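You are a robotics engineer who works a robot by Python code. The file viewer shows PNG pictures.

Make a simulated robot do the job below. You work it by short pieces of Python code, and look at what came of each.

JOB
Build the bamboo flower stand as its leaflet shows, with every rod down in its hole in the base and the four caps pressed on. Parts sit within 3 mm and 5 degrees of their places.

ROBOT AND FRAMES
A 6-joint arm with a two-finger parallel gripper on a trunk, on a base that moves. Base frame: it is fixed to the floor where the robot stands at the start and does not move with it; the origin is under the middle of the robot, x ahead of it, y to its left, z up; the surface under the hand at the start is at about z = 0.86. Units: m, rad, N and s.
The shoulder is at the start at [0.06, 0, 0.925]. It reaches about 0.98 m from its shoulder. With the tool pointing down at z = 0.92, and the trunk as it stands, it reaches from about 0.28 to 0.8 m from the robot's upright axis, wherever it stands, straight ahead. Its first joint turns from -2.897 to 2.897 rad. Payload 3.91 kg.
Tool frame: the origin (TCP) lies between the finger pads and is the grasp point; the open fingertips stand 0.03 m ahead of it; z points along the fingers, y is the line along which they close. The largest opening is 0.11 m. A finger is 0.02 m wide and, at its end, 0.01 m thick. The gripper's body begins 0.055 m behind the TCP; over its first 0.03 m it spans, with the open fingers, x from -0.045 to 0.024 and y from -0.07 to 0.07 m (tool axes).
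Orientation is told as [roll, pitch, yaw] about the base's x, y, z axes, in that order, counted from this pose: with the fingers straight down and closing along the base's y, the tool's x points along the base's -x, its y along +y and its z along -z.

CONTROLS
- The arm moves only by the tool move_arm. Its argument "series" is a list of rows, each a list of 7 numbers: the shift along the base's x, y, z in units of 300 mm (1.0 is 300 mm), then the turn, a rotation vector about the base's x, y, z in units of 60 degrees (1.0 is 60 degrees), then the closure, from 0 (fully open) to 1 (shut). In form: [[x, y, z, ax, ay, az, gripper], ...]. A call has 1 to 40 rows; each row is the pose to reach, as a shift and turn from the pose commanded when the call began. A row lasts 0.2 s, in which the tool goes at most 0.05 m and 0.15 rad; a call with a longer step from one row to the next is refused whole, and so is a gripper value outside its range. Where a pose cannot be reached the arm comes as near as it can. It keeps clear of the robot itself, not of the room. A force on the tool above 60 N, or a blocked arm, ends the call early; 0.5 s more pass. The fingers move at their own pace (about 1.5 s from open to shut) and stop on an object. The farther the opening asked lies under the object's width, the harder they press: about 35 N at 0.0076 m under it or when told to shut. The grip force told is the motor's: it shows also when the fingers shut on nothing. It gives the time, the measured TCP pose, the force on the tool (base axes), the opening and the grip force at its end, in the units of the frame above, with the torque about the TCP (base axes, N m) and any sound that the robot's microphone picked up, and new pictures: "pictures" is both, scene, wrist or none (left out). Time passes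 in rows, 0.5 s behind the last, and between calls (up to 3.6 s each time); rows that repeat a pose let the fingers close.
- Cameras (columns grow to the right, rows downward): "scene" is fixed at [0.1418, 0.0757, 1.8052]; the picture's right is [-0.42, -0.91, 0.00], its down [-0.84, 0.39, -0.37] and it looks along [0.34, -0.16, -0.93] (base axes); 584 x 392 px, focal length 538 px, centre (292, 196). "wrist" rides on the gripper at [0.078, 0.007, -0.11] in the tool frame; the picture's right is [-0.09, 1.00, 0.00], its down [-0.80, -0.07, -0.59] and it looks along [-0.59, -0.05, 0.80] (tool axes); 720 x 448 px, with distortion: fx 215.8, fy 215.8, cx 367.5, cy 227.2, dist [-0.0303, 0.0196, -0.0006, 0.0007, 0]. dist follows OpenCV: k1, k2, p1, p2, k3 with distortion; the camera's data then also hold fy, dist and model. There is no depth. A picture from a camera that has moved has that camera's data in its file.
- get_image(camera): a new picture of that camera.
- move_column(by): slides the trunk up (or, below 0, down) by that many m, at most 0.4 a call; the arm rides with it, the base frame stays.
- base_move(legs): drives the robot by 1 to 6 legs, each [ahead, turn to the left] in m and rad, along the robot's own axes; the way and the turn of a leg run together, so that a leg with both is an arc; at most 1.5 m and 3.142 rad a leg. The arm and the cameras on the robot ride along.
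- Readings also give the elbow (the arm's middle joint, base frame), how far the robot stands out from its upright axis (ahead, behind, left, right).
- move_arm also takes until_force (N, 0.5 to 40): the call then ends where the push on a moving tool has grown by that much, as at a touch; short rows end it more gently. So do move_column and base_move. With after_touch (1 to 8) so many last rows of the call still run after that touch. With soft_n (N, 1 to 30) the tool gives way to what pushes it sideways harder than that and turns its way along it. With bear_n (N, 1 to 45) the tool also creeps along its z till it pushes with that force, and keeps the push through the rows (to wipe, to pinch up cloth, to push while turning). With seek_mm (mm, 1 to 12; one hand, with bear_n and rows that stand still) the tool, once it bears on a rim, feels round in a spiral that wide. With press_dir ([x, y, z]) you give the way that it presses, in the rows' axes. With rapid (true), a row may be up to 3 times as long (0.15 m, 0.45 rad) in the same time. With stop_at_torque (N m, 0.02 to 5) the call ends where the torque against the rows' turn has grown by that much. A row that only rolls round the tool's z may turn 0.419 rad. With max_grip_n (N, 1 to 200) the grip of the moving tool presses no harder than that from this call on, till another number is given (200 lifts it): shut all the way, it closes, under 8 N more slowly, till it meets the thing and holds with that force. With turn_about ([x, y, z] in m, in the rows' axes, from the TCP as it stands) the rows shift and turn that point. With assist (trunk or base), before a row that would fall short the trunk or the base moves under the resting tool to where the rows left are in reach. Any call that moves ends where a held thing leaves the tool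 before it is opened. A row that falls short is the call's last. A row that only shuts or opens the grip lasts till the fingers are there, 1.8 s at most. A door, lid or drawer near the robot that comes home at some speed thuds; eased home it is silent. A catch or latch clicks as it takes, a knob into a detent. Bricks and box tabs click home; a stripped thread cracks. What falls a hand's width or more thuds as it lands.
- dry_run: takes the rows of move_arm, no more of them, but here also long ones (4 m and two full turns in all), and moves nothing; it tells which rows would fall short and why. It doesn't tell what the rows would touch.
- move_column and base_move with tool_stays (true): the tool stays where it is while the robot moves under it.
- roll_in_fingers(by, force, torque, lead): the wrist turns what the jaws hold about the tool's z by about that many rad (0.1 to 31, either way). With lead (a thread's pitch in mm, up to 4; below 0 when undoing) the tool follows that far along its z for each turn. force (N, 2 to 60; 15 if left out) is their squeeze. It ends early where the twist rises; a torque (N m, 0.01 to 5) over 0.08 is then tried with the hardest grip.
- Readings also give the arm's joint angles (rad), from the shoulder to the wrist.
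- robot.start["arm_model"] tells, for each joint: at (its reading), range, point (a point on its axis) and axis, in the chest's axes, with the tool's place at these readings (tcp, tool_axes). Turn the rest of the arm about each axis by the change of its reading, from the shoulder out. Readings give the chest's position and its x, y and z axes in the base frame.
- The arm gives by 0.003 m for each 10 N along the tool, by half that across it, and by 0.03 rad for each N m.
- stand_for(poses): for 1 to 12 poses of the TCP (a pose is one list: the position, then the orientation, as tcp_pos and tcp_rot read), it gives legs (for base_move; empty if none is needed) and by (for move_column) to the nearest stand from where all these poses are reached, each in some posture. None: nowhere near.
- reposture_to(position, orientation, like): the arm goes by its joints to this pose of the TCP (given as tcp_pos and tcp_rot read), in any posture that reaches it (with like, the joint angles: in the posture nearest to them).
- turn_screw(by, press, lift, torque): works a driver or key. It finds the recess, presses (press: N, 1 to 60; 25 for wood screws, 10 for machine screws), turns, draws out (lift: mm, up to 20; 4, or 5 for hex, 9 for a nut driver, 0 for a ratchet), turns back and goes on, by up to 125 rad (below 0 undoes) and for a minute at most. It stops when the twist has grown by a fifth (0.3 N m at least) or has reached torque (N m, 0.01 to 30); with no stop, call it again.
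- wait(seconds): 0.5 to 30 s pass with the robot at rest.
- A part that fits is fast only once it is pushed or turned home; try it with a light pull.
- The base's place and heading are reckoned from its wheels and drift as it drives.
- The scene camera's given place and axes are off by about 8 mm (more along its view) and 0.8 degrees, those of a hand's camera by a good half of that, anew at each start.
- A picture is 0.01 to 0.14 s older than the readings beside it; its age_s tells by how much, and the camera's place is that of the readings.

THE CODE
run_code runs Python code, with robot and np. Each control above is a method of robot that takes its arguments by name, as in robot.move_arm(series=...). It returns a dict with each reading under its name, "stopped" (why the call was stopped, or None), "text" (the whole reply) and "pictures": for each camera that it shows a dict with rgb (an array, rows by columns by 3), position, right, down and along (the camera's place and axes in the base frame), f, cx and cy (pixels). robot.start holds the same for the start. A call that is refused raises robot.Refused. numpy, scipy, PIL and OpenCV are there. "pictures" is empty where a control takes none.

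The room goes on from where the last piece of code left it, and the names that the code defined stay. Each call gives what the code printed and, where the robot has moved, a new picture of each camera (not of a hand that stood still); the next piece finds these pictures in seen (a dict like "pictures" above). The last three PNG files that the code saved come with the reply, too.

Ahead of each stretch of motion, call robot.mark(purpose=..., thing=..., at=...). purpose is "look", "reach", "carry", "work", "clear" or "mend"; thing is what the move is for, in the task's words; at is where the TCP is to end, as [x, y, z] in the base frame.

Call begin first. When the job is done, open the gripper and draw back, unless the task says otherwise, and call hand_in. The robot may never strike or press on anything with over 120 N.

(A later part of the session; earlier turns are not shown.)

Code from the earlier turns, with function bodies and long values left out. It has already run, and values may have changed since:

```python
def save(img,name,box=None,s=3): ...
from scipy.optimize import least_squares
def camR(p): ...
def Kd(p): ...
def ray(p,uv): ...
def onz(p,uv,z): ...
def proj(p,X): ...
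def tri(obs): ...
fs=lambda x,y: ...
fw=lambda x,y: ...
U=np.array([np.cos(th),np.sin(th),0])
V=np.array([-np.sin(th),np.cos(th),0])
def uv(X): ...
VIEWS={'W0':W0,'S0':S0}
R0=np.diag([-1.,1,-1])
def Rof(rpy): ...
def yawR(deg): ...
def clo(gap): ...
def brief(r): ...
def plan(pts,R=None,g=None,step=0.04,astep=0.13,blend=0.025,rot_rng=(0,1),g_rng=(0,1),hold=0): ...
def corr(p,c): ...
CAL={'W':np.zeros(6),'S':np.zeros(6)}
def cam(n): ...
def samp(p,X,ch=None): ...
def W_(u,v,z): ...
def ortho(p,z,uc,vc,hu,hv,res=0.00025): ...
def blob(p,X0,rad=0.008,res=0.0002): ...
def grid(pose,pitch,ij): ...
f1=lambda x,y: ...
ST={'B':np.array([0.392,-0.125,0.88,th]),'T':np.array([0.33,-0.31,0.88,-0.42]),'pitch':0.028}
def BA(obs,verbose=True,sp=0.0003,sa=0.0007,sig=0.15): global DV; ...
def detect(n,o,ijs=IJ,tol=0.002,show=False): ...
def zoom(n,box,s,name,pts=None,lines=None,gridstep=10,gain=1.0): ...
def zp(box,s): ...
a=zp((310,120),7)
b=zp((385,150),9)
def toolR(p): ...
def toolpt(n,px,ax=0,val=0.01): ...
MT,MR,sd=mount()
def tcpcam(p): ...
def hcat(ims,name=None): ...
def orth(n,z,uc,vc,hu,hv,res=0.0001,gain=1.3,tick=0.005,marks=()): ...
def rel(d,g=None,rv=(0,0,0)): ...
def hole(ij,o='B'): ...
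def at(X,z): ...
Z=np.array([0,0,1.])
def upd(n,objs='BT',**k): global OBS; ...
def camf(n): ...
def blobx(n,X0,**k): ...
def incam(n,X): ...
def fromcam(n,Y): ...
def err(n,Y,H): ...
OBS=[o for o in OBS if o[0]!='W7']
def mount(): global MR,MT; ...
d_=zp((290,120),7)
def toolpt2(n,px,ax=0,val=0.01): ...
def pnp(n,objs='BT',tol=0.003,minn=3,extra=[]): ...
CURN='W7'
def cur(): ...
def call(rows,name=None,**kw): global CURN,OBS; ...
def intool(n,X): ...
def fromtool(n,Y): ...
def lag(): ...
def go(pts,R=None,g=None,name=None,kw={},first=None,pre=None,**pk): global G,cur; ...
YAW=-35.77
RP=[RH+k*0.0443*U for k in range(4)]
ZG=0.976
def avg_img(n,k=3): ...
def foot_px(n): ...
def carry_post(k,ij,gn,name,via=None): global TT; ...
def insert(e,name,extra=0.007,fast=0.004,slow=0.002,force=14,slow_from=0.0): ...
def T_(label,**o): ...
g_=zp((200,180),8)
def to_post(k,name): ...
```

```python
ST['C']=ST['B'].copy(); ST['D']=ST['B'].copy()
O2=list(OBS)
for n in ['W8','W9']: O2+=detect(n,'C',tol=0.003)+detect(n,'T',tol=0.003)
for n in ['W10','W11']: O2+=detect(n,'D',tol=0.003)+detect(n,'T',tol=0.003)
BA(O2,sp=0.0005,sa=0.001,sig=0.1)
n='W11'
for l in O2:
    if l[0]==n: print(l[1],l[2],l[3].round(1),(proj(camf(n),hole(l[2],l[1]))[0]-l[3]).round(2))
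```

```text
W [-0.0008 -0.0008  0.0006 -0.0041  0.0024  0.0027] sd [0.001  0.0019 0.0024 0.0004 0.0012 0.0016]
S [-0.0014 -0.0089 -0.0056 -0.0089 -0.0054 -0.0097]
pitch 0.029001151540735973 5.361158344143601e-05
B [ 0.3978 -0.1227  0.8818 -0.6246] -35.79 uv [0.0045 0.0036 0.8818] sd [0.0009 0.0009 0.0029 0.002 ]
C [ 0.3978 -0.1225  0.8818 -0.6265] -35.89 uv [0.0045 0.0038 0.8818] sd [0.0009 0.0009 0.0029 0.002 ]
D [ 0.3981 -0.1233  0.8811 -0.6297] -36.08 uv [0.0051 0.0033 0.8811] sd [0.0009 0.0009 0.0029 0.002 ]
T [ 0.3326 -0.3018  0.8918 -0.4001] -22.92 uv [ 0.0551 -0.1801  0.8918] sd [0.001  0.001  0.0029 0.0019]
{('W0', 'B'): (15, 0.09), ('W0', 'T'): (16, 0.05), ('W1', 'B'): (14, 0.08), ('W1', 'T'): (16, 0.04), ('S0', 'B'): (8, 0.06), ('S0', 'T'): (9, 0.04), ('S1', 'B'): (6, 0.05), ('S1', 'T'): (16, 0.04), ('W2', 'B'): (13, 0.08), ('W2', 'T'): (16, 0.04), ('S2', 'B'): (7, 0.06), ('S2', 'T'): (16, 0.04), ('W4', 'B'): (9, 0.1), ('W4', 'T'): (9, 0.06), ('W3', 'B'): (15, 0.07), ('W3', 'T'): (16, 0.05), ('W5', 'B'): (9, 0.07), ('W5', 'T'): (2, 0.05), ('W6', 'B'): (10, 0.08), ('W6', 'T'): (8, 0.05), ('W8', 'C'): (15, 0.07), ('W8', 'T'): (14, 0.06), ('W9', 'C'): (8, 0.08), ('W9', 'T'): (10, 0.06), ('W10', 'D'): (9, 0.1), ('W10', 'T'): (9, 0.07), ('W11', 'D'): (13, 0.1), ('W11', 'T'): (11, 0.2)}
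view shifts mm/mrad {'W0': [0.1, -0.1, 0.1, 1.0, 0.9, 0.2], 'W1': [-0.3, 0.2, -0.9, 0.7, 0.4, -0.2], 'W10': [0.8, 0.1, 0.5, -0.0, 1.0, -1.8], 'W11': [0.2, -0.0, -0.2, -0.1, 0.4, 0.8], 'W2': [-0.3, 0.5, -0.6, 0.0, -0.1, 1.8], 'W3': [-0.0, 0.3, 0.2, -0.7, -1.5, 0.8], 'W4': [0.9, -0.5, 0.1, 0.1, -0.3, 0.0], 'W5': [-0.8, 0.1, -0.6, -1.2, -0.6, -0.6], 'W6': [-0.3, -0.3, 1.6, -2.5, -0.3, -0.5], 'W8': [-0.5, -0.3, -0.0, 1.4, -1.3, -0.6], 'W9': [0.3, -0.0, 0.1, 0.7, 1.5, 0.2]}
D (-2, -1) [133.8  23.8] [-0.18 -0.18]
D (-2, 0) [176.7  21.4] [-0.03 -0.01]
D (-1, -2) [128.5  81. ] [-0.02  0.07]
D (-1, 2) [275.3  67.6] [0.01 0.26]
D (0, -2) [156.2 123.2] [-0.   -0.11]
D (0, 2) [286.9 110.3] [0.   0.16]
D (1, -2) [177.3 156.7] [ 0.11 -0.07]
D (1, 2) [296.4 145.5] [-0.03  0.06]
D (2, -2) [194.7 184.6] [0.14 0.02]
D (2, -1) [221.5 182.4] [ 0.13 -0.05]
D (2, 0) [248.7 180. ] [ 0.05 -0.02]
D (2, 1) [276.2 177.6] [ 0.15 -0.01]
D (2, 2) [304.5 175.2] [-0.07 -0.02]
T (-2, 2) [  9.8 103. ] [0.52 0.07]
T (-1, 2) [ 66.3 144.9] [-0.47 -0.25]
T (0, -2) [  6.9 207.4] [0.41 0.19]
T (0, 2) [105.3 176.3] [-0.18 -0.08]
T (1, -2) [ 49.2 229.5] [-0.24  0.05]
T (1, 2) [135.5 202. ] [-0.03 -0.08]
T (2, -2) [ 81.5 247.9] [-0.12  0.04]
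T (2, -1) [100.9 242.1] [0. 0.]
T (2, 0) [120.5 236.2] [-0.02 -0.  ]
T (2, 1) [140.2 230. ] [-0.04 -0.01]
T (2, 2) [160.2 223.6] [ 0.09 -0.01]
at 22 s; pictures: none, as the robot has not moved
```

```python
ST['B']=ST['D'].copy(); OBJS='B'
def pnp(n,objs='B',tol=0.003,minn=3,extra=[],sp=0.001,sa=0.0018):
    DV.pop(n,None); p0=cam(n)
    L=[]
    for o in objs: L+=detect(n,o,tol=tol)
    L=[l for l in L if 14<l[3][0]<706 and 14<l[3][1]]
    Xs=[grid(ST[o],ST['pitch'],ij)[0] for _,o,ij,_ in L]+[e[0] for e in extra]; qs=[l[3] for l in L]+[e[1] for e in extra]
    if len(Xs)<minn: print('pnp: too few',len(Xs)); DV[n]=np.zeros(6); return L
    Xs=np.array(Xs);qs=np.array(qs)
    f=lambda x: np.r_[((proj(corr(p0,x),Xs)-qs)/0.12).ravel(),x[:3]/sp,x[3:]/sa]
    s=least_squares(f,np.zeros(6),x_scale=1e-3,loss='soft_l1',f_scale=2.5); DV[n]=s.x
    print('pnp',n,len(Xs),'rms',round(float(np.sqrt(np.mean(f(s.x)[:-6]**2))*0.12),2),(s.x*1000).round(1))
    return L
def orth(n,z,uc,vc,hu,hv,res=0.0001,gain=1.3,tick=0.005,marks=(),_o=orth):
    global cam
    c=cam; p=camf(n); cam=lambda m:p
    try: return _o(n,z,uc,vc,hu,hv,res,gain,tick,marks)
    finally: cam=c
print(mount()); print(uv(cur()[0]),intool(CURN,RP[2]))
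hcat([orth(n,1.039,0.134,-0.028,0.03,0.03,res=0.000125,marks=[(0.134,-0.028,0.0215)]) for n in ['W0','S2','W11']],'a.png')
```

```text
(array([ 0.079 ,  0.0061, -0.1098]), array([0.0007, 0.0003, 0.0006]), np.float64(-0.000723092267695959))
[[0.0623 0.1244 0.9743]] [-0.0009  0.0005  0.0808]
at 22 s; pictures: a.png
```

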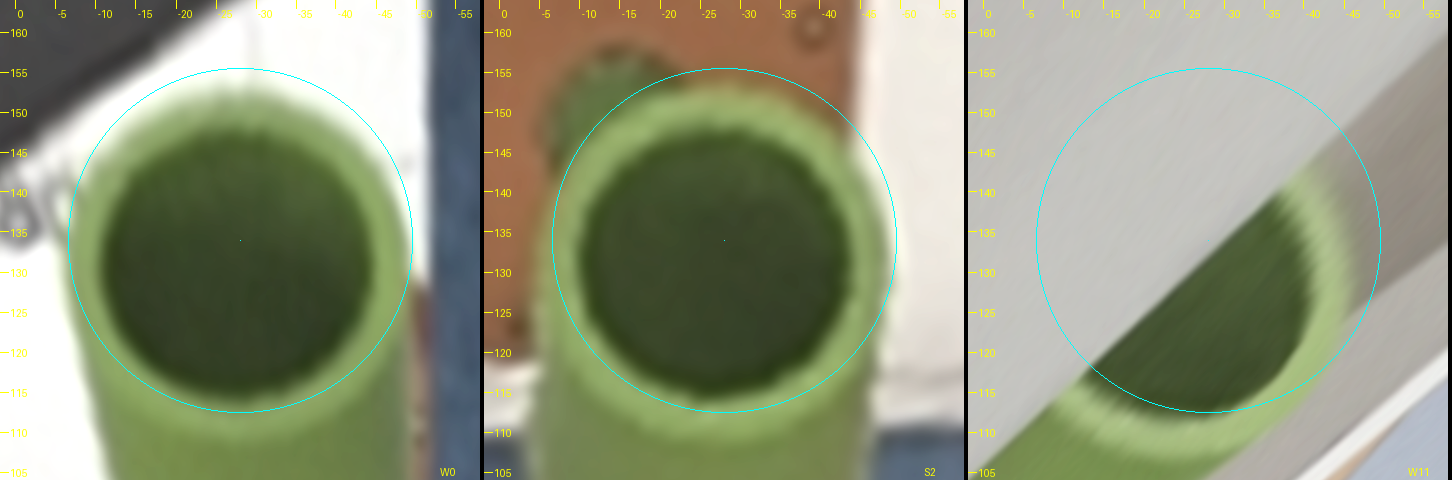

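```python
HALF=toolpt2('W3',(367,foot_px('W3')),2,0.0826)[0]+0.0024; print('half',HALF)
print('x from foot',toolpt2('W11',(367,foot_px('W11')),2,0.0808)[0]-HALF)
def carry_post(k,ij,name,pre=np.zeros(3),via=None):
    global TT
    zt=intool(CURN,RP[k])[2]
    TT=np.array([toolpt2(CURN,(367,foot_px(CURN)),2,zt)[0]-HALF+pre@U,-0.0002,zt+pre[2]])
    H=hole(ij); p0=cur()[0]+pre; Ry=yawR(np.degrees(ST['B'][3])); T=H-(Ry.as_matrix()@R0)@TT
    robot.mark(purpose='carry',thing='post %d'%(k+1),at=list(T))
    pts=[p0+0.036*Z]+[at(T,p0[2]+0.036),T+0.018*Z]
    r=go(pts,Ry,name=name,first=1,pre=pre if np.any(pre) else None,hold=1,blend=0.016,rot_rng=(0.2,0.8))
    e=H-fromtool(CURN,TT); print('TT',TT,'err mm',np.array([e@U,e@V,e[2]])*1000); return e
e=carry_post(2,(2,-2),'12',pre=-0.003*U+0.003*Z)
print(foot_px(CURN),toolpt2(CURN,(367,foot_px(CURN)),2,TT[2])[0]-HALF)
X=fromtool(CURN,TT)
hcat([zoom(CURN,(320,130,430,260),6,None,gain=1.4),orth(CURN,X[2],*uv(X)[0,:2],0.02,0.02,marks=[(*uv(X)[0,:2],0.0076)])],'a.png')
```

```text
half 0.007717273514580181
x from foot -0.0006158005819445062
t 24.9 pos [0.4083, -0.2023, 0.9859] uv [ 0.0592 -0.0552  0.9859] rot [0.004, -0.002, -0.634] F [0.1, 0.2, 0.1] T [0.05, -0.01, -0.03] gap 0.0149 gf 34.9 stopped None
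    ["joints allow a turn about the tool's z of: [2.793, -2.967]"]
pnp W12 10 rms 0.05 [-0.8 -0.4  0.7  0.4 -2.5  1.3]
   tcp uv [ 0.0592 -0.0562  0.9844] rpy [ 0.0021 -0.0016 -0.6342]
TT [-0.0036 -0.0002  0.0838] err mm [ -0.5248   0.8536 -19.4763]
162.49115044247787 0.000957993262480264
at 25 s; pictures: scene, wrist, a.png
```

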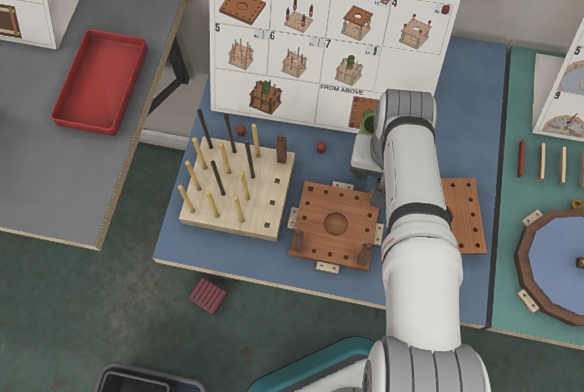

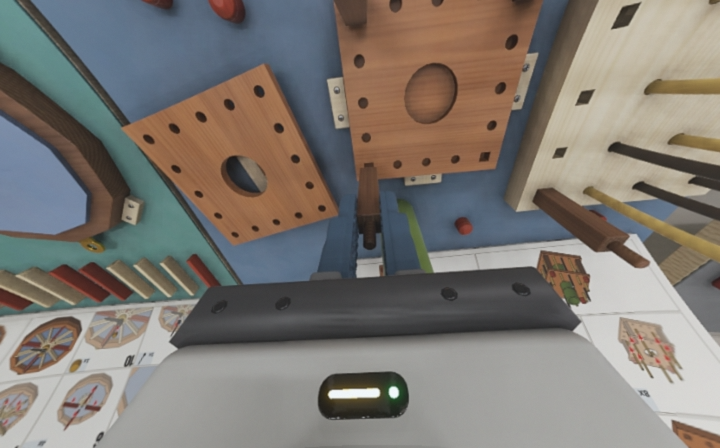

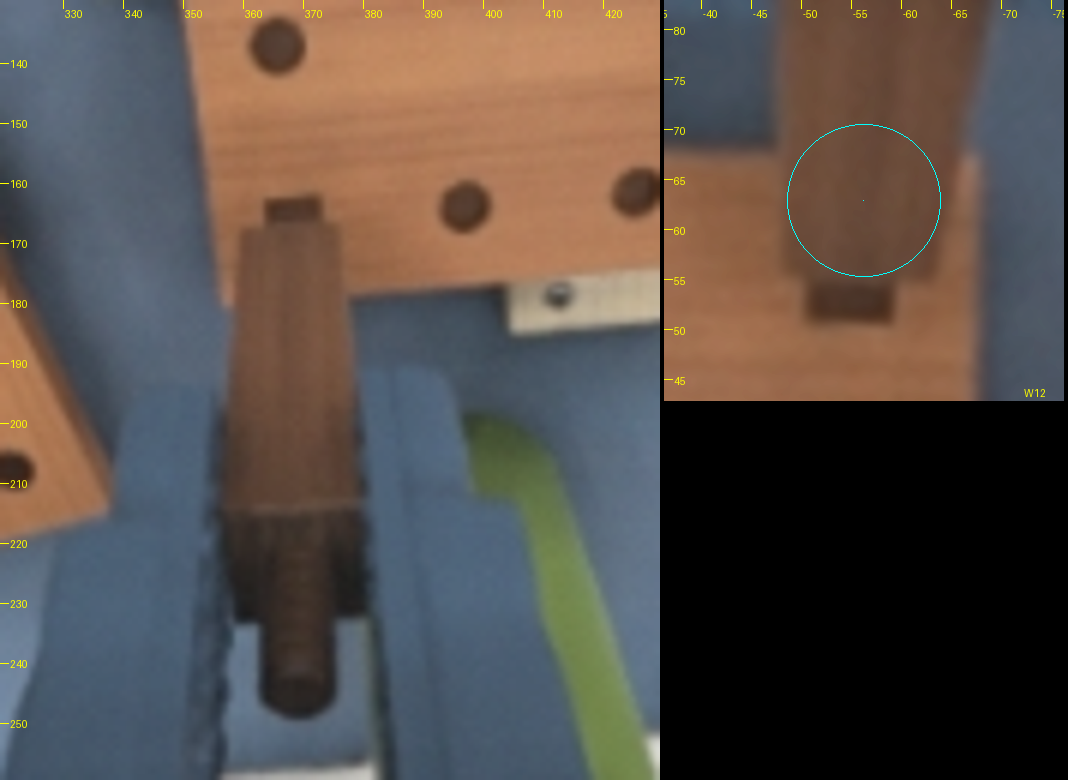

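```python
e=-0.0002*U+0.0004*V+e[2]*Z; H=hole((2,-2))
robot.mark(purpose='work',thing='third post into its corner hole',at=list(cur()[0]+e))
r=insert(e,'13',fast=0.003)
e=H-fromtool(CURN,TT); print('err mm',np.array([e@U,e@V,e[2]])*1000)
```

```text
t 27.5 pos [0.4072, -0.2021, 0.9664] uv [ 0.0582 -0.0557  0.9664] rot [0.004, -0.004, -0.634] F [0.0, -0.5, 1.7] T [-0.06, 0.01, 0.0] gap 0.0149 gf 35.3 stopped stopped in row 11: the force on the tool changed by as much as was asked; the commanded pose now lies on the row's line, as far along as the tool got
    ["joints allow a turn about the tool's z of: [2.793, -2.967]", "stopped in row 11: the force on the tool changed by as much as was asked; the commanded pose now lies on the row's line, as far along as the tool got"]
pnp W13 10 rms 0.06 [-0.5 -0.8  1.6  0.6 -3.5  4.2]
   tcp uv [ 0.059  -0.0556  0.9652] rpy [ 0.0034 -0.0019 -0.6378]
err mm [-0.3365  0.1664 -0.289 ]
at 28 s; pictures: scene, wrist
```

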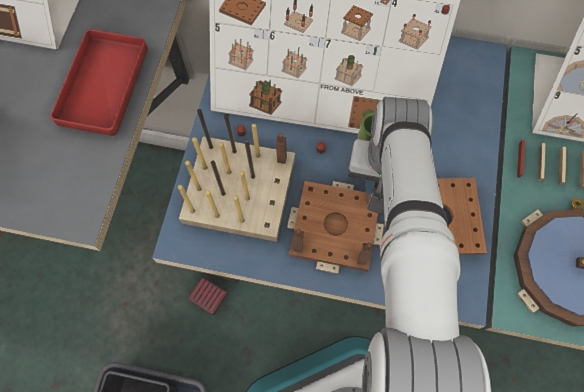

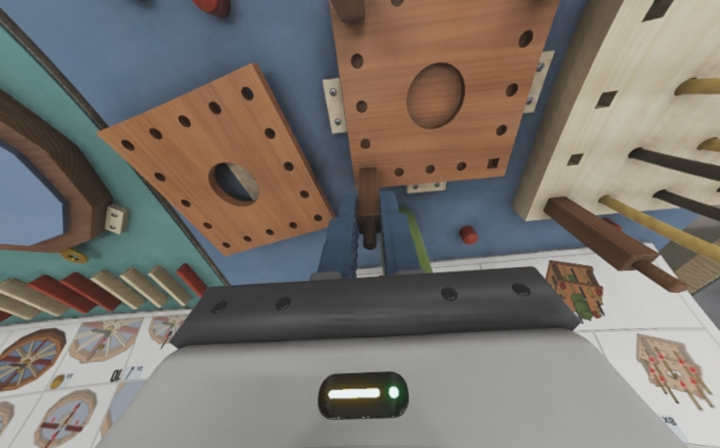

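```python
r=to_post(3,'14')
print(intool(CURN,RP[3]),toolpt2(CURN,(367,foot_px(CURN)),2,intool(CURN,RP[3])[2])[0]-HALF)
zoom(CURN,(320,130,430,260),7,'a.png',gain=1.4)
```

```text
t 30.7 pos [0.5511, -0.081, 0.9773] uv [0.1054 0.1264 0.9773] rot [-0.003, 0.006, -0.617] F [0.1, -0.1, 0.3] T [-0.02, -0.01, 0.02] gap 0.0319 gf 0.1 stopped None
    ["joints allow a turn about the tool's z of: [2.443, -3.316]"]
pnp W14 8 rms 0.05 [-0.9 -0.1  1.3  0.6 -3.2  2.7]
   tcp uv [0.1067 0.1248 0.976 ] rpy [-0.004   0.0074 -0.622 ]
[-0.0015  0.0004  0.0824] -0.001225615673024441
at 31 s; pictures: scene, wrist, a.png
```

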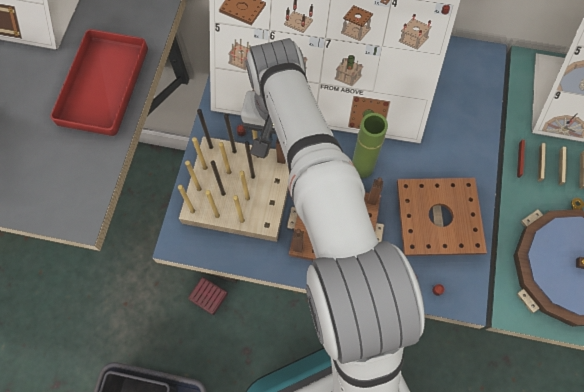

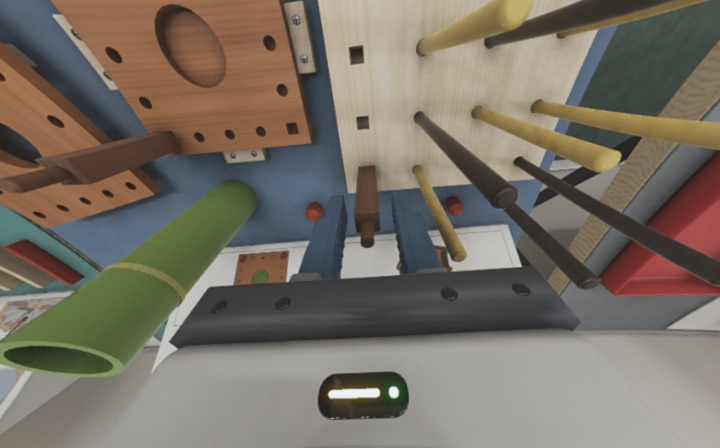

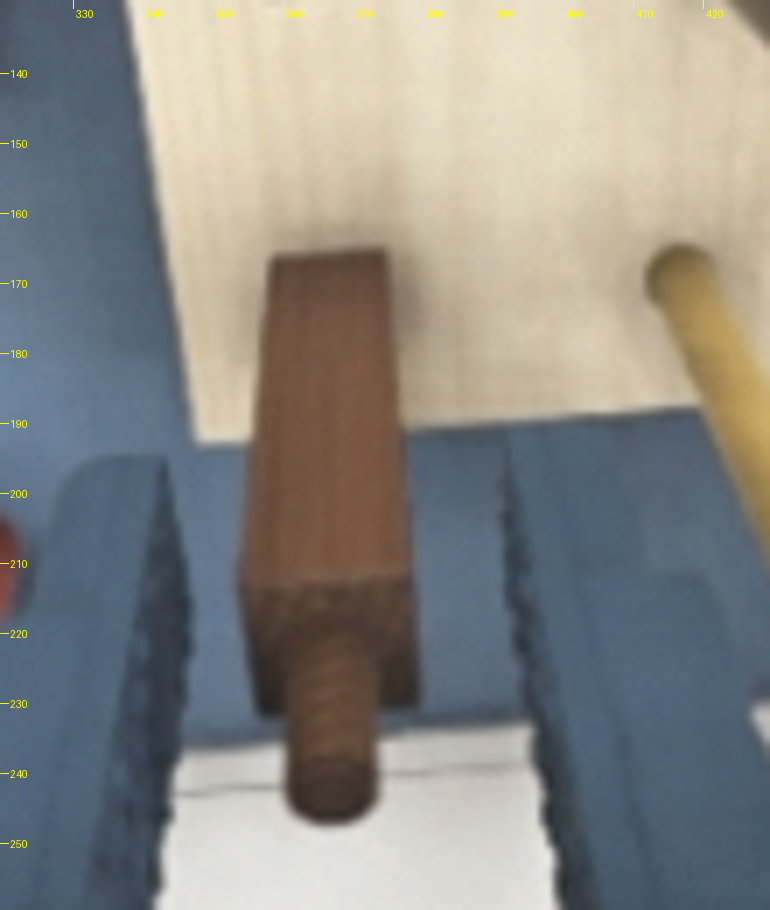

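```python
e=carry_post(3,(2,2),'15',pre=-0.0006*V)
X=fromtool(CURN,TT); print(uv(X),uv(hole((2,2))))
hcat([zoom(CURN,(320,130,430,260),6,None,gain=1.4),orth(CURN,X[2],*uv(X)[0,:2],0.02,0.02,res=0.00006,marks=[(*uv(X)[0,:2],0.0076)])],'a.png')
```

```text
t 32.6 pos [0.4786, -0.1079, 0.9833] uv [0.0618 0.0625 0.9833] rot [0.002, -0.009, -0.627] F [-1.1, 0.2, 0.9] T [-0.01, 0.04, -0.04] gap 0.0145 gf 34.3 stopped None
    ["joints allow a turn about the tool's z of: [2.618, -3.316]"]
pnp W15 10 rms 0.1 [-0.7  1.2  0.6  1.7 -3.9  3.3]
   tcp uv [0.0624 0.061  0.9819] rpy [ 0.002  -0.0056 -0.63  ]
TT [-0.0012 -0.0002  0.0824] err mm [ -0.2502  -0.3368 -18.3666]
[[0.0641 0.0609 0.8995]] [[0.0638 0.0606 0.8811]]
at 33 s; pictures: scene, wrist, a.png
```

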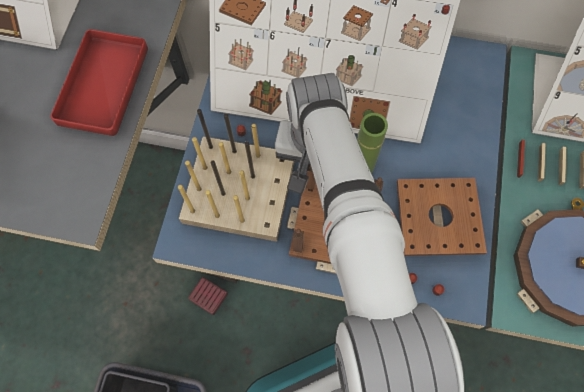

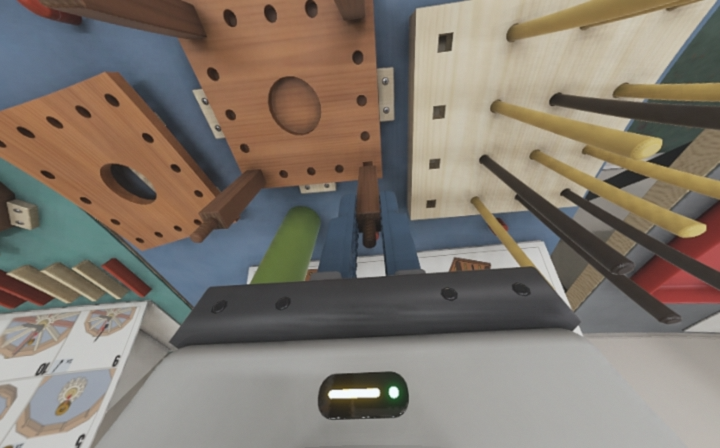

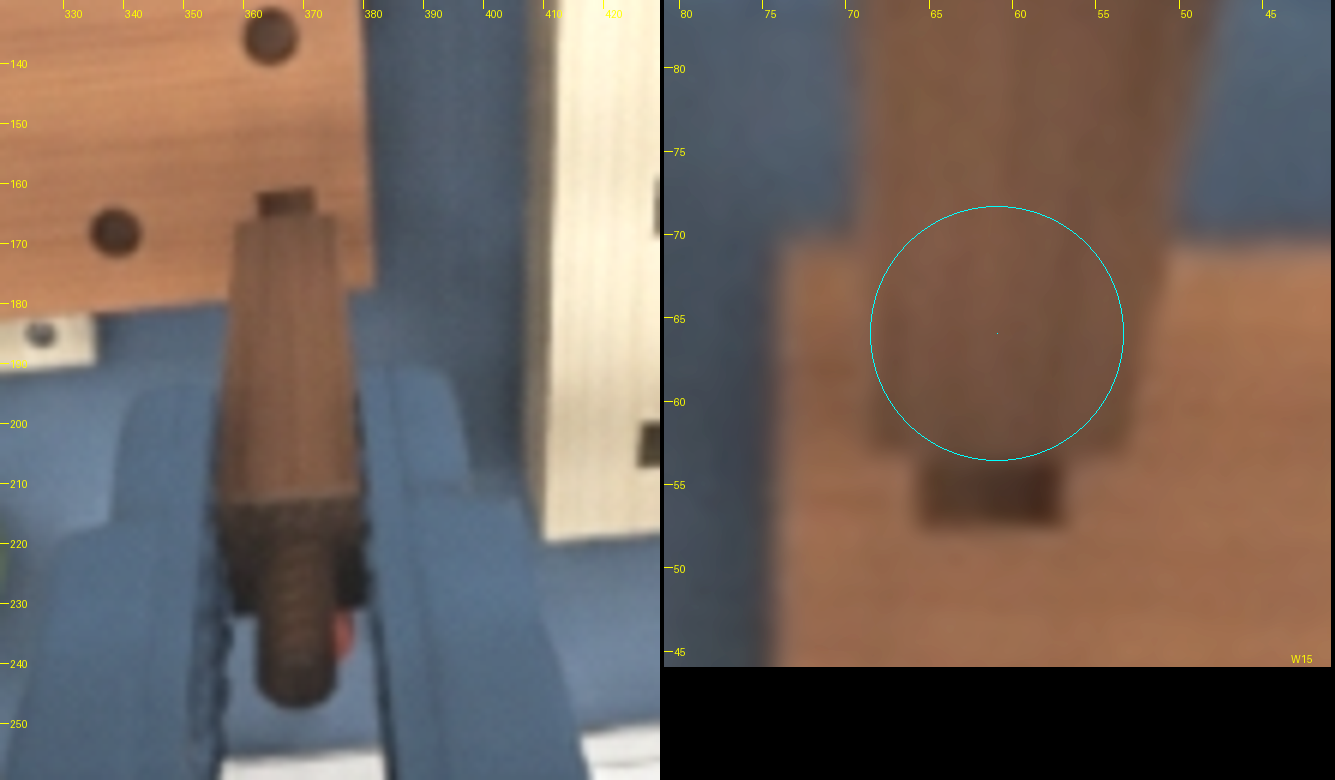

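```python
H=hole((2,2))
robot.mark(purpose='work',thing='fourth post into its corner hole',at=list(cur()[0]+e))
r=insert(e,'16',fast=0.003)
e=H-fromtool(CURN,TT); print('err mm',np.array([e@U,e@V,e[2]])*1000)
```

```text
t 35.3 pos [0.4789, -0.1081, 0.9645] uv [0.0622 0.0625 0.9645] rot [0.0, -0.008, -0.626] F [-0.9, 1.2, 1.5] T [0.05, 0.09, -0.03] gap 0.0145 gf 34.8 stopped stopped in row 10: the force on the tool changed by as much as was asked; the commanded pose now lies on the row's line, as far along as the tool got
    ["joints allow a turn about the tool's z of: [2.618, -3.316]", "stopped in row 10: the force on the tool changed by as much as was asked; the commanded pose now lies on the row's line, as far along as the tool got"]
pnp W16 9 rms 0.07 [ 0.4  0.1  0.7  1.2 -3.2  4.7]
   tcp uv [0.0625 0.0608 0.9636] rpy [ 0.0008 -0.0017 -0.6313]
err mm [-0.0876 -0.1175 -0.0415]
at 35 s; pictures: scene, wrist
```

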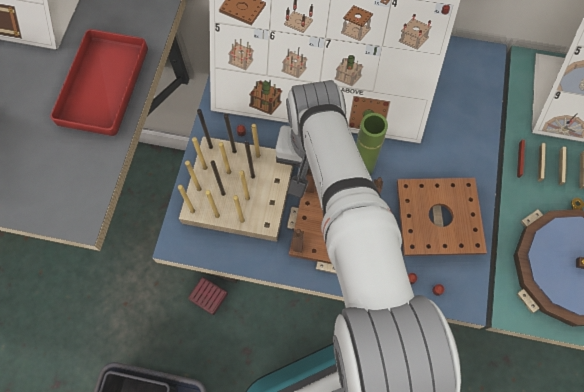

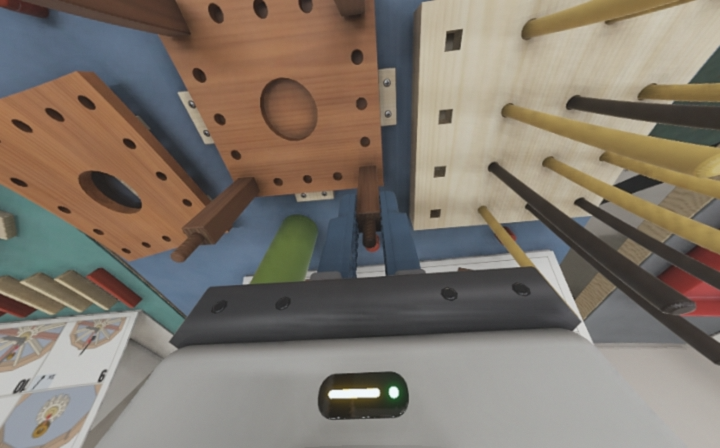

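```python
tu=uv(ST['T'][:3])[0]; print(tu)
hcat([orth(n,tu[2],tu[0],tu[1],0.095,0.095,res=0.00027,tick=0.01) for n in ['W0','S2']],'a.png')
hcat([zoom('W13',(90,50,350,270),4,None,gain=1.4),zoom('S14',(390,165,500,270),7,None,gain=1.4)],'b.png')
hcat([zoom('W16',(0,60,240,280),4,None,gain=1.6),zoom('W8',(0,130,220,290),4,None,gain=1.6)],'c.png')
```

```text
[ 0.0551 -0.1801  0.8918]
at 35 s; pictures: a.png, b.png, c.png
```

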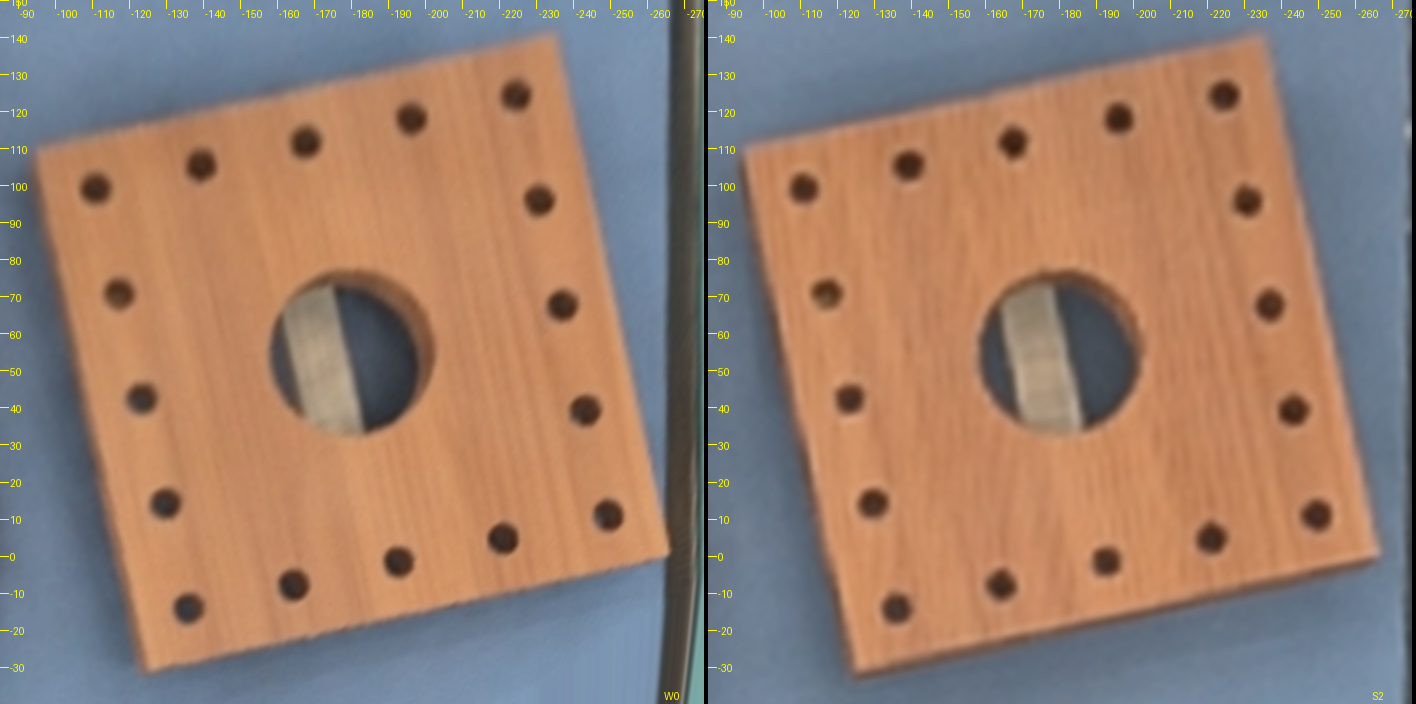

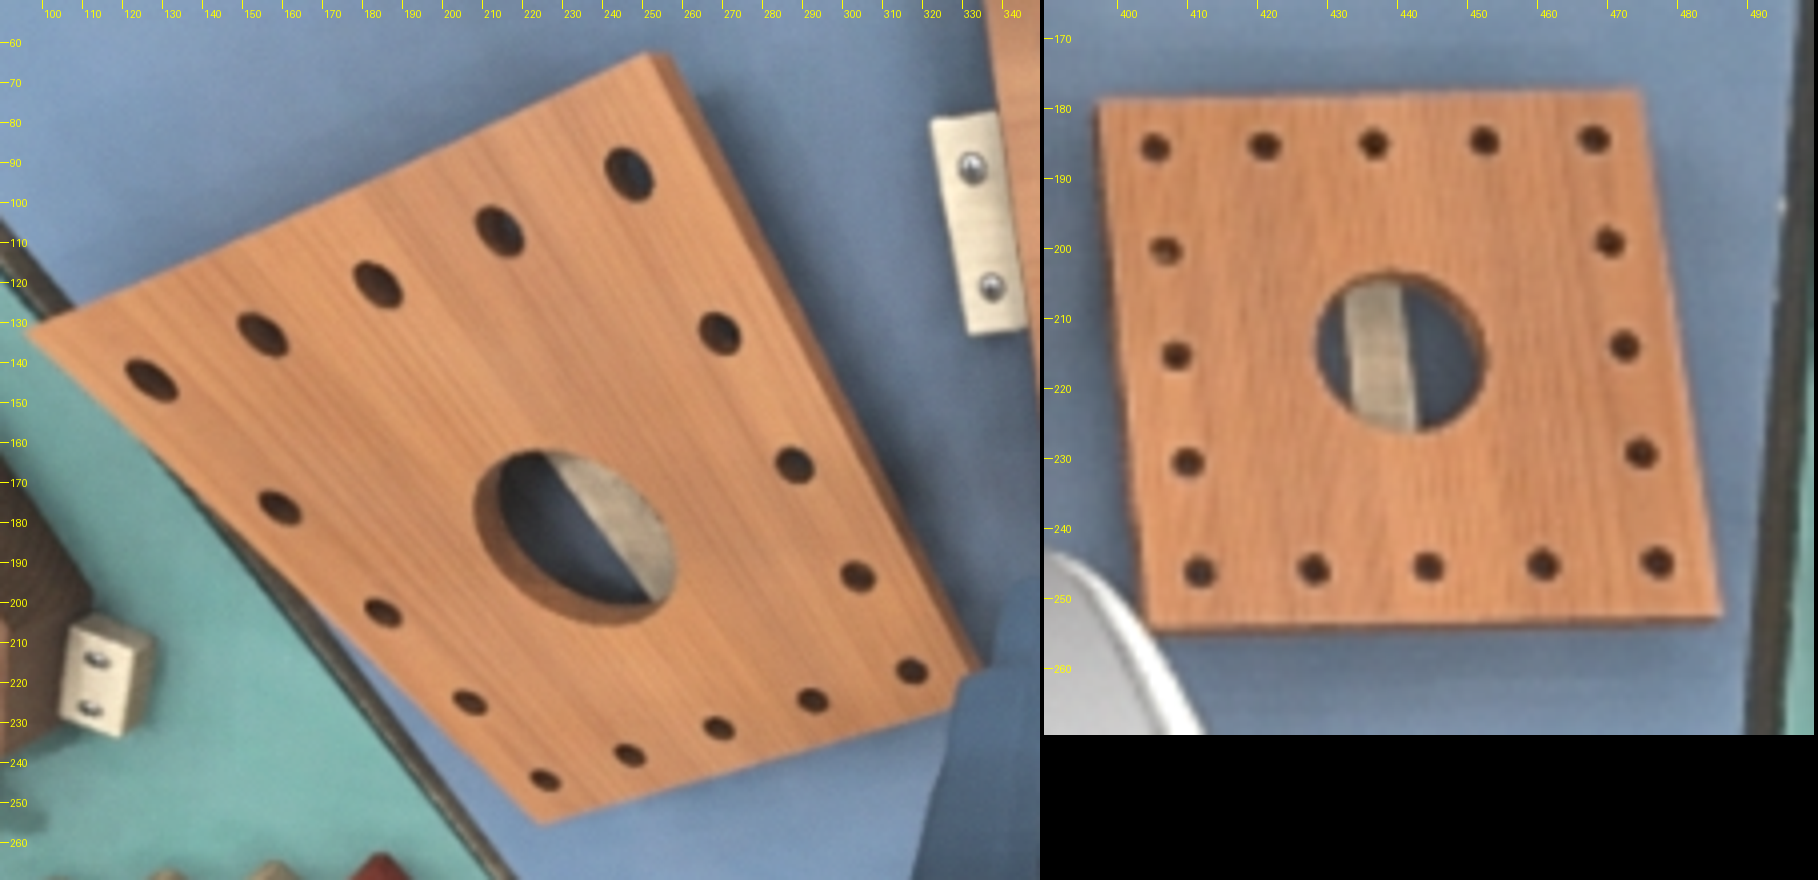

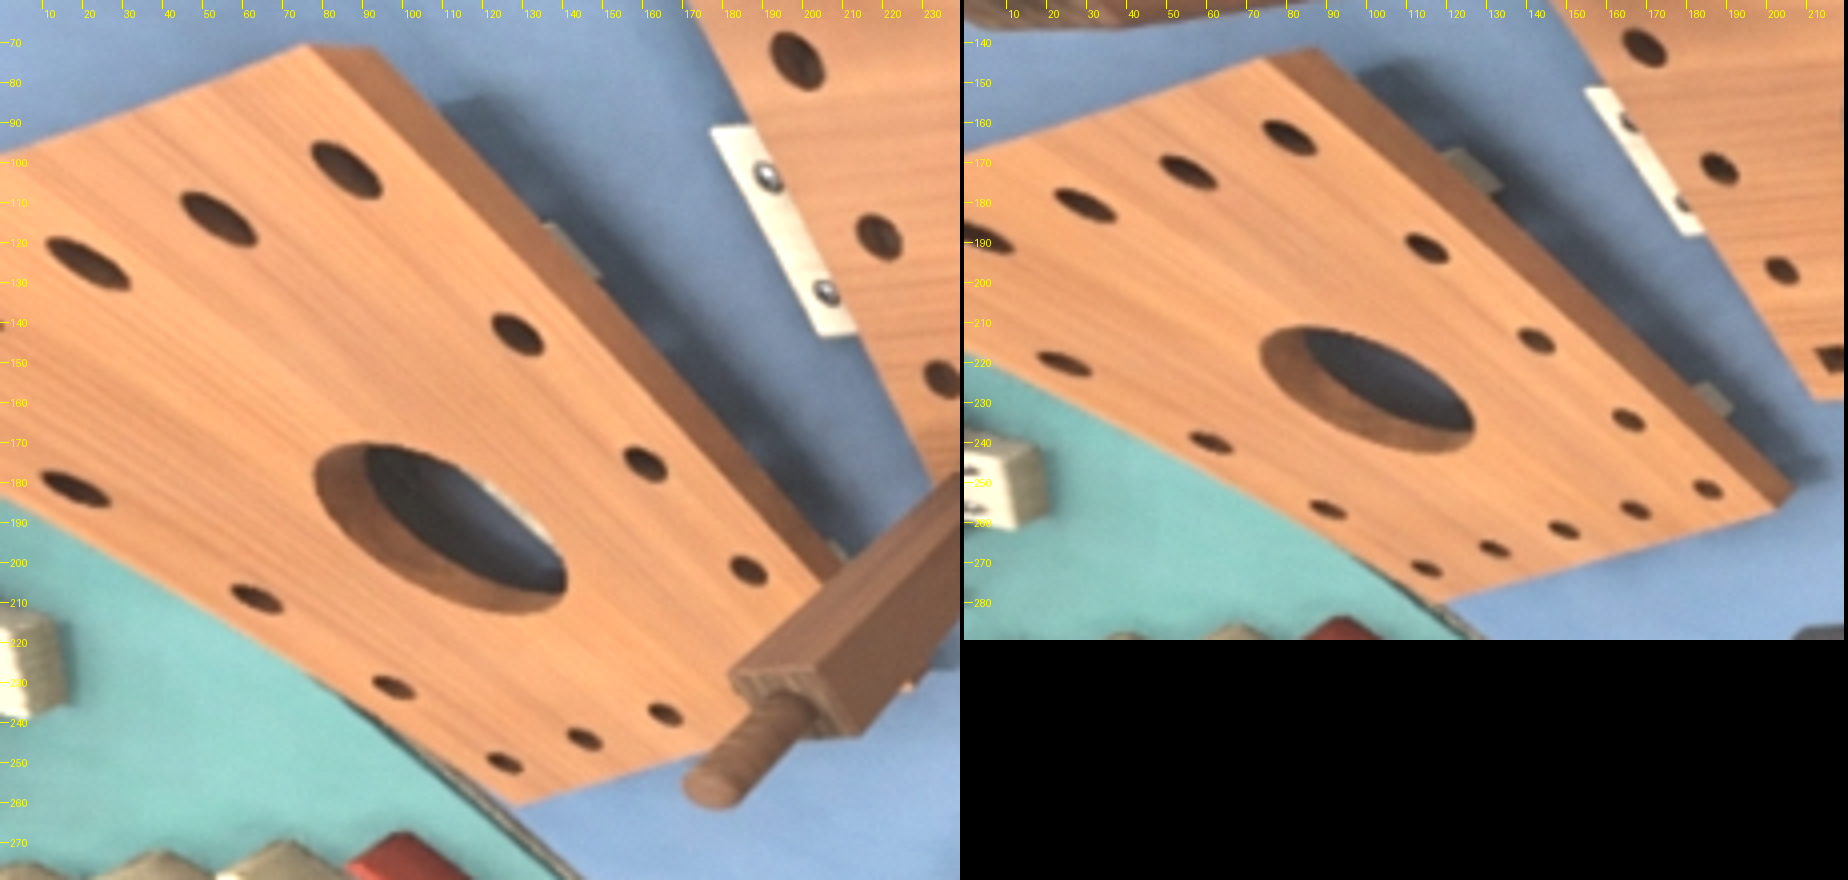

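```python
aT=ST['T'][3]; TI=np.array([np.cos(aT),np.sin(aT),0]); TJ=np.array([-np.sin(aT),np.cos(aT),0]); TC=ST['T'][:3].copy()
pj=lambda X:np.c_[(X-TC)@TI,(X-TC)@TJ]*1000
z13=zp((90,50),4); zs=zp((390,165),7); z16=zp((0,60),4); z8=zp((0,130),4)
for z in [0.882,0.878,0.874,0.870]:
    print(z,'right edge',pj(onz(camf('W13'),z13(600,525),z))[0],pj(onz(camf('S14'),zs(1408-1044,355),z))[0],pj(onz(camf('W0'),fw(313,400),z))[0],pj(onz(camf('W16'),z16(520,510),z))[0],'left',pj(onz(camf('S14'),zs(1347-1044,355),z))[0],pj(onz(camf('W0'),fw(354,400),z))[0])
for n,top,bot in [('W16',z16(307,42),z16(377,47)),('W8',z8(1263-964,57),z8(1318-964,46))]:
    X=onz(camf(n),top,TC[2])[0]; v=ray(camf(n),bot)[0]; o=camf(n)['position']; s=((X-o)[:2]@v[:2])/(v[:2]@v[:2]); print('corner',pj(X[None])[0],'bottom z',(o+s*v)[2])
# table height from cleat feet, caps
T_('cap A',W4=(284,157.5),W9=(173,170),S14=(411,278)) if False else None
zoom('W14',(225,235,305,295),12,'a.png',gain=1.2)
zoom('W13',(530,250,720,420),6,'b.png',gain=1.0)
```

```text
0.882 right edge [-1.073  0.835] [ 2.2942 -4.5371] [ 4.3037 -3.4166] [-0.315   8.6005] left [ 2.6356 11.4034] [-0.6658 12.3034]
0.878 right edge [-0.1619 -2.1539] [ 3.6631 -5.7351] [ 5.5379 -5.2717] [0.023  3.3919] left [ 4.006  10.2738] [ 0.5092 10.6358]
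0.874 right edge [ 0.7492 -5.1427] [ 5.0319 -6.9331] [ 6.7721 -7.1267] [ 0.3609 -1.8167] left [5.3763 9.1443] [1.6841 8.9683]
0.87 right edge [ 1.6603 -8.1315] [ 6.4008 -8.1311] [ 8.0063 -8.9818] [ 0.6989 -7.0252] left [6.7466 8.0147] [2.859  7.3007]
corner [-72.5613  72.9078] bottom z 0.8818723126024901
corner [-71.9318  72.4543] bottom z 0.8816751209282438
at 35 s; pictures: a.png, b.png
```

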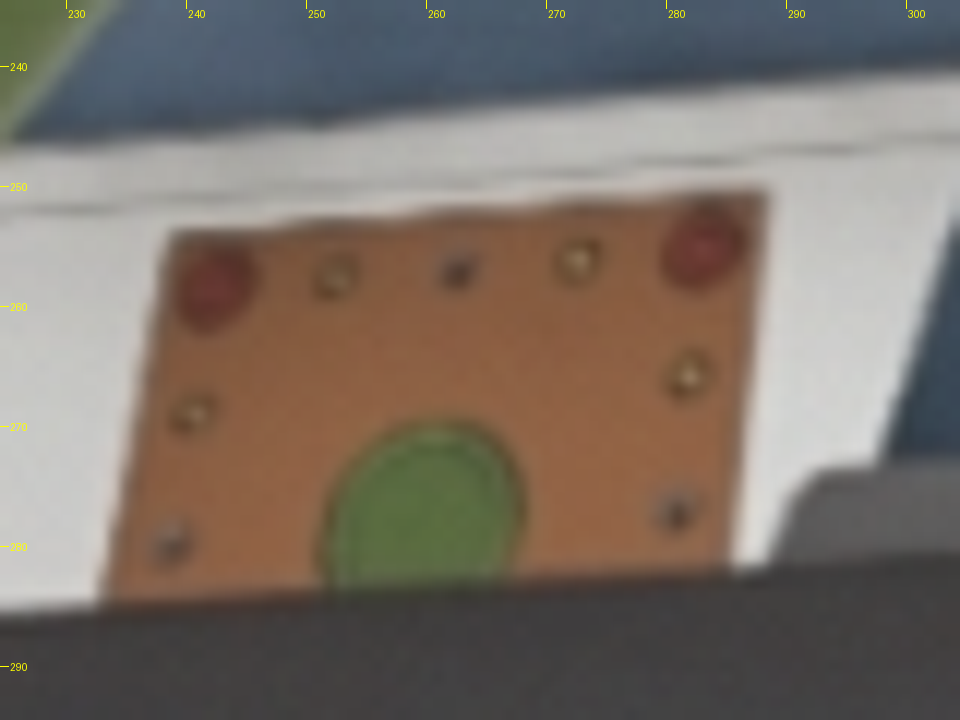

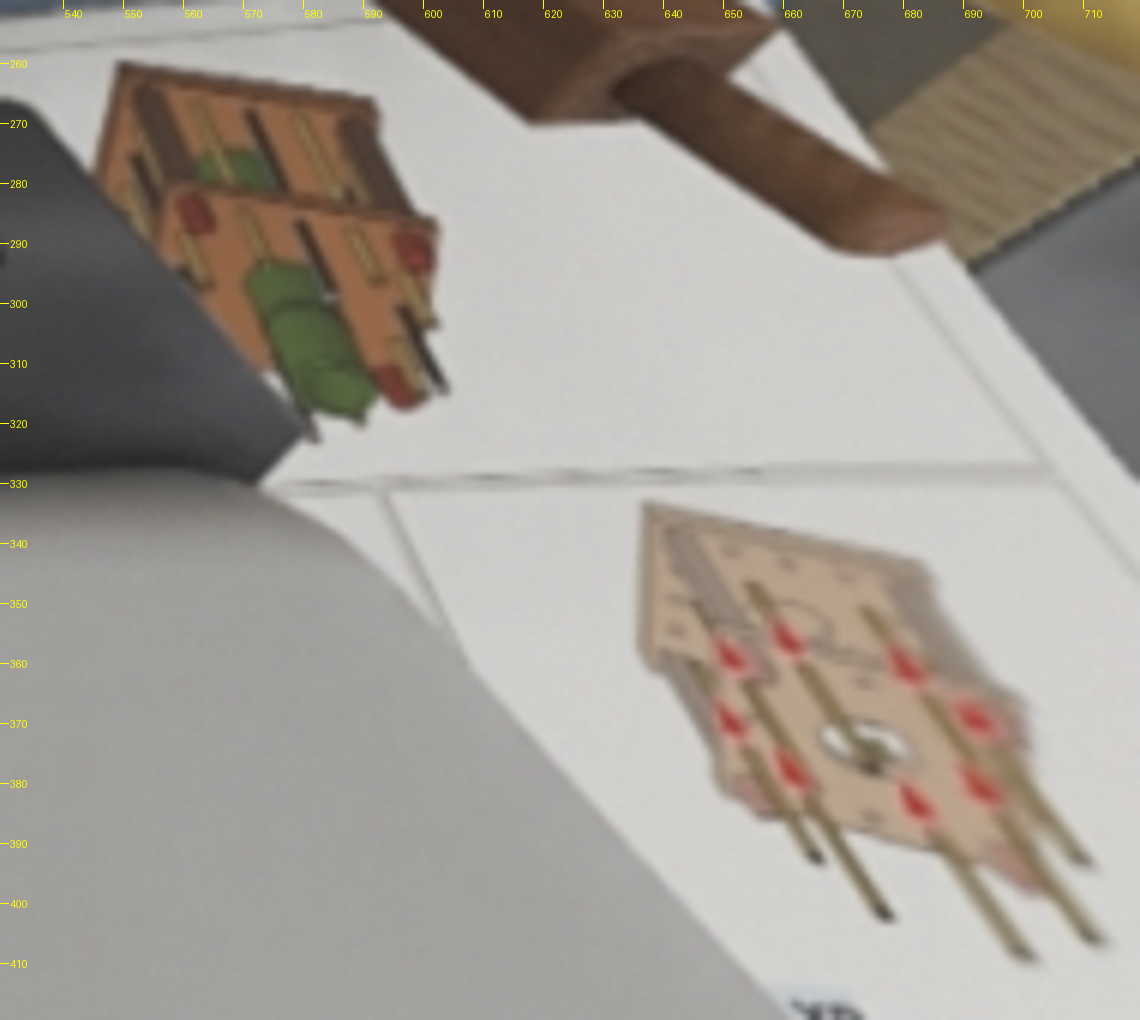

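```python
OBJS='T'
T=TC-0.046*TJ; p0=cur()[0]
robot.mark(purpose='reach',thing='top plate',at=list(at(T,0.899)))
r=go([at(p0,1.04),at(T,1.04),at(T,0.899)],yawR(np.degrees(aT)),clo(0.064),name='17',first=clo(0.032),hold=1,blend=0.03,rot_rng=(0.15,0.7),g_rng=(0.2,0.7))
print(intool(CURN,TC))
save(VIEWS[CURN]['rgb'],'a.png',(200,40,720,330),3)
zoom('S17',(280,150,400,280),8,'b.png',gain=1.3)
```

```text
t 39.4 pos [0.3134, -0.3429, 0.8988] uv [ 0.0633 -0.2248  0.8988] rot [0.001, -0.005, -0.397] F [0.2, 0.0, 0.3] T [-0.02, -0.01, -0.01] gap 0.064 gf 0.0 stopped None
    ["joints allow a turn about the tool's z of: [3.491, -2.443]"]
pnp W17 11 rms 0.06 [-0.4  0.4  0.2  0.4 -0.1  0.5]
   tcp uv [ 0.0651 -0.2247  0.898 ] rpy [ 0.0029 -0.0032 -0.3961]
[-0.0001  0.0456  0.0064]
at 39 s; pictures: scene, wrist, a.png, b.png
```

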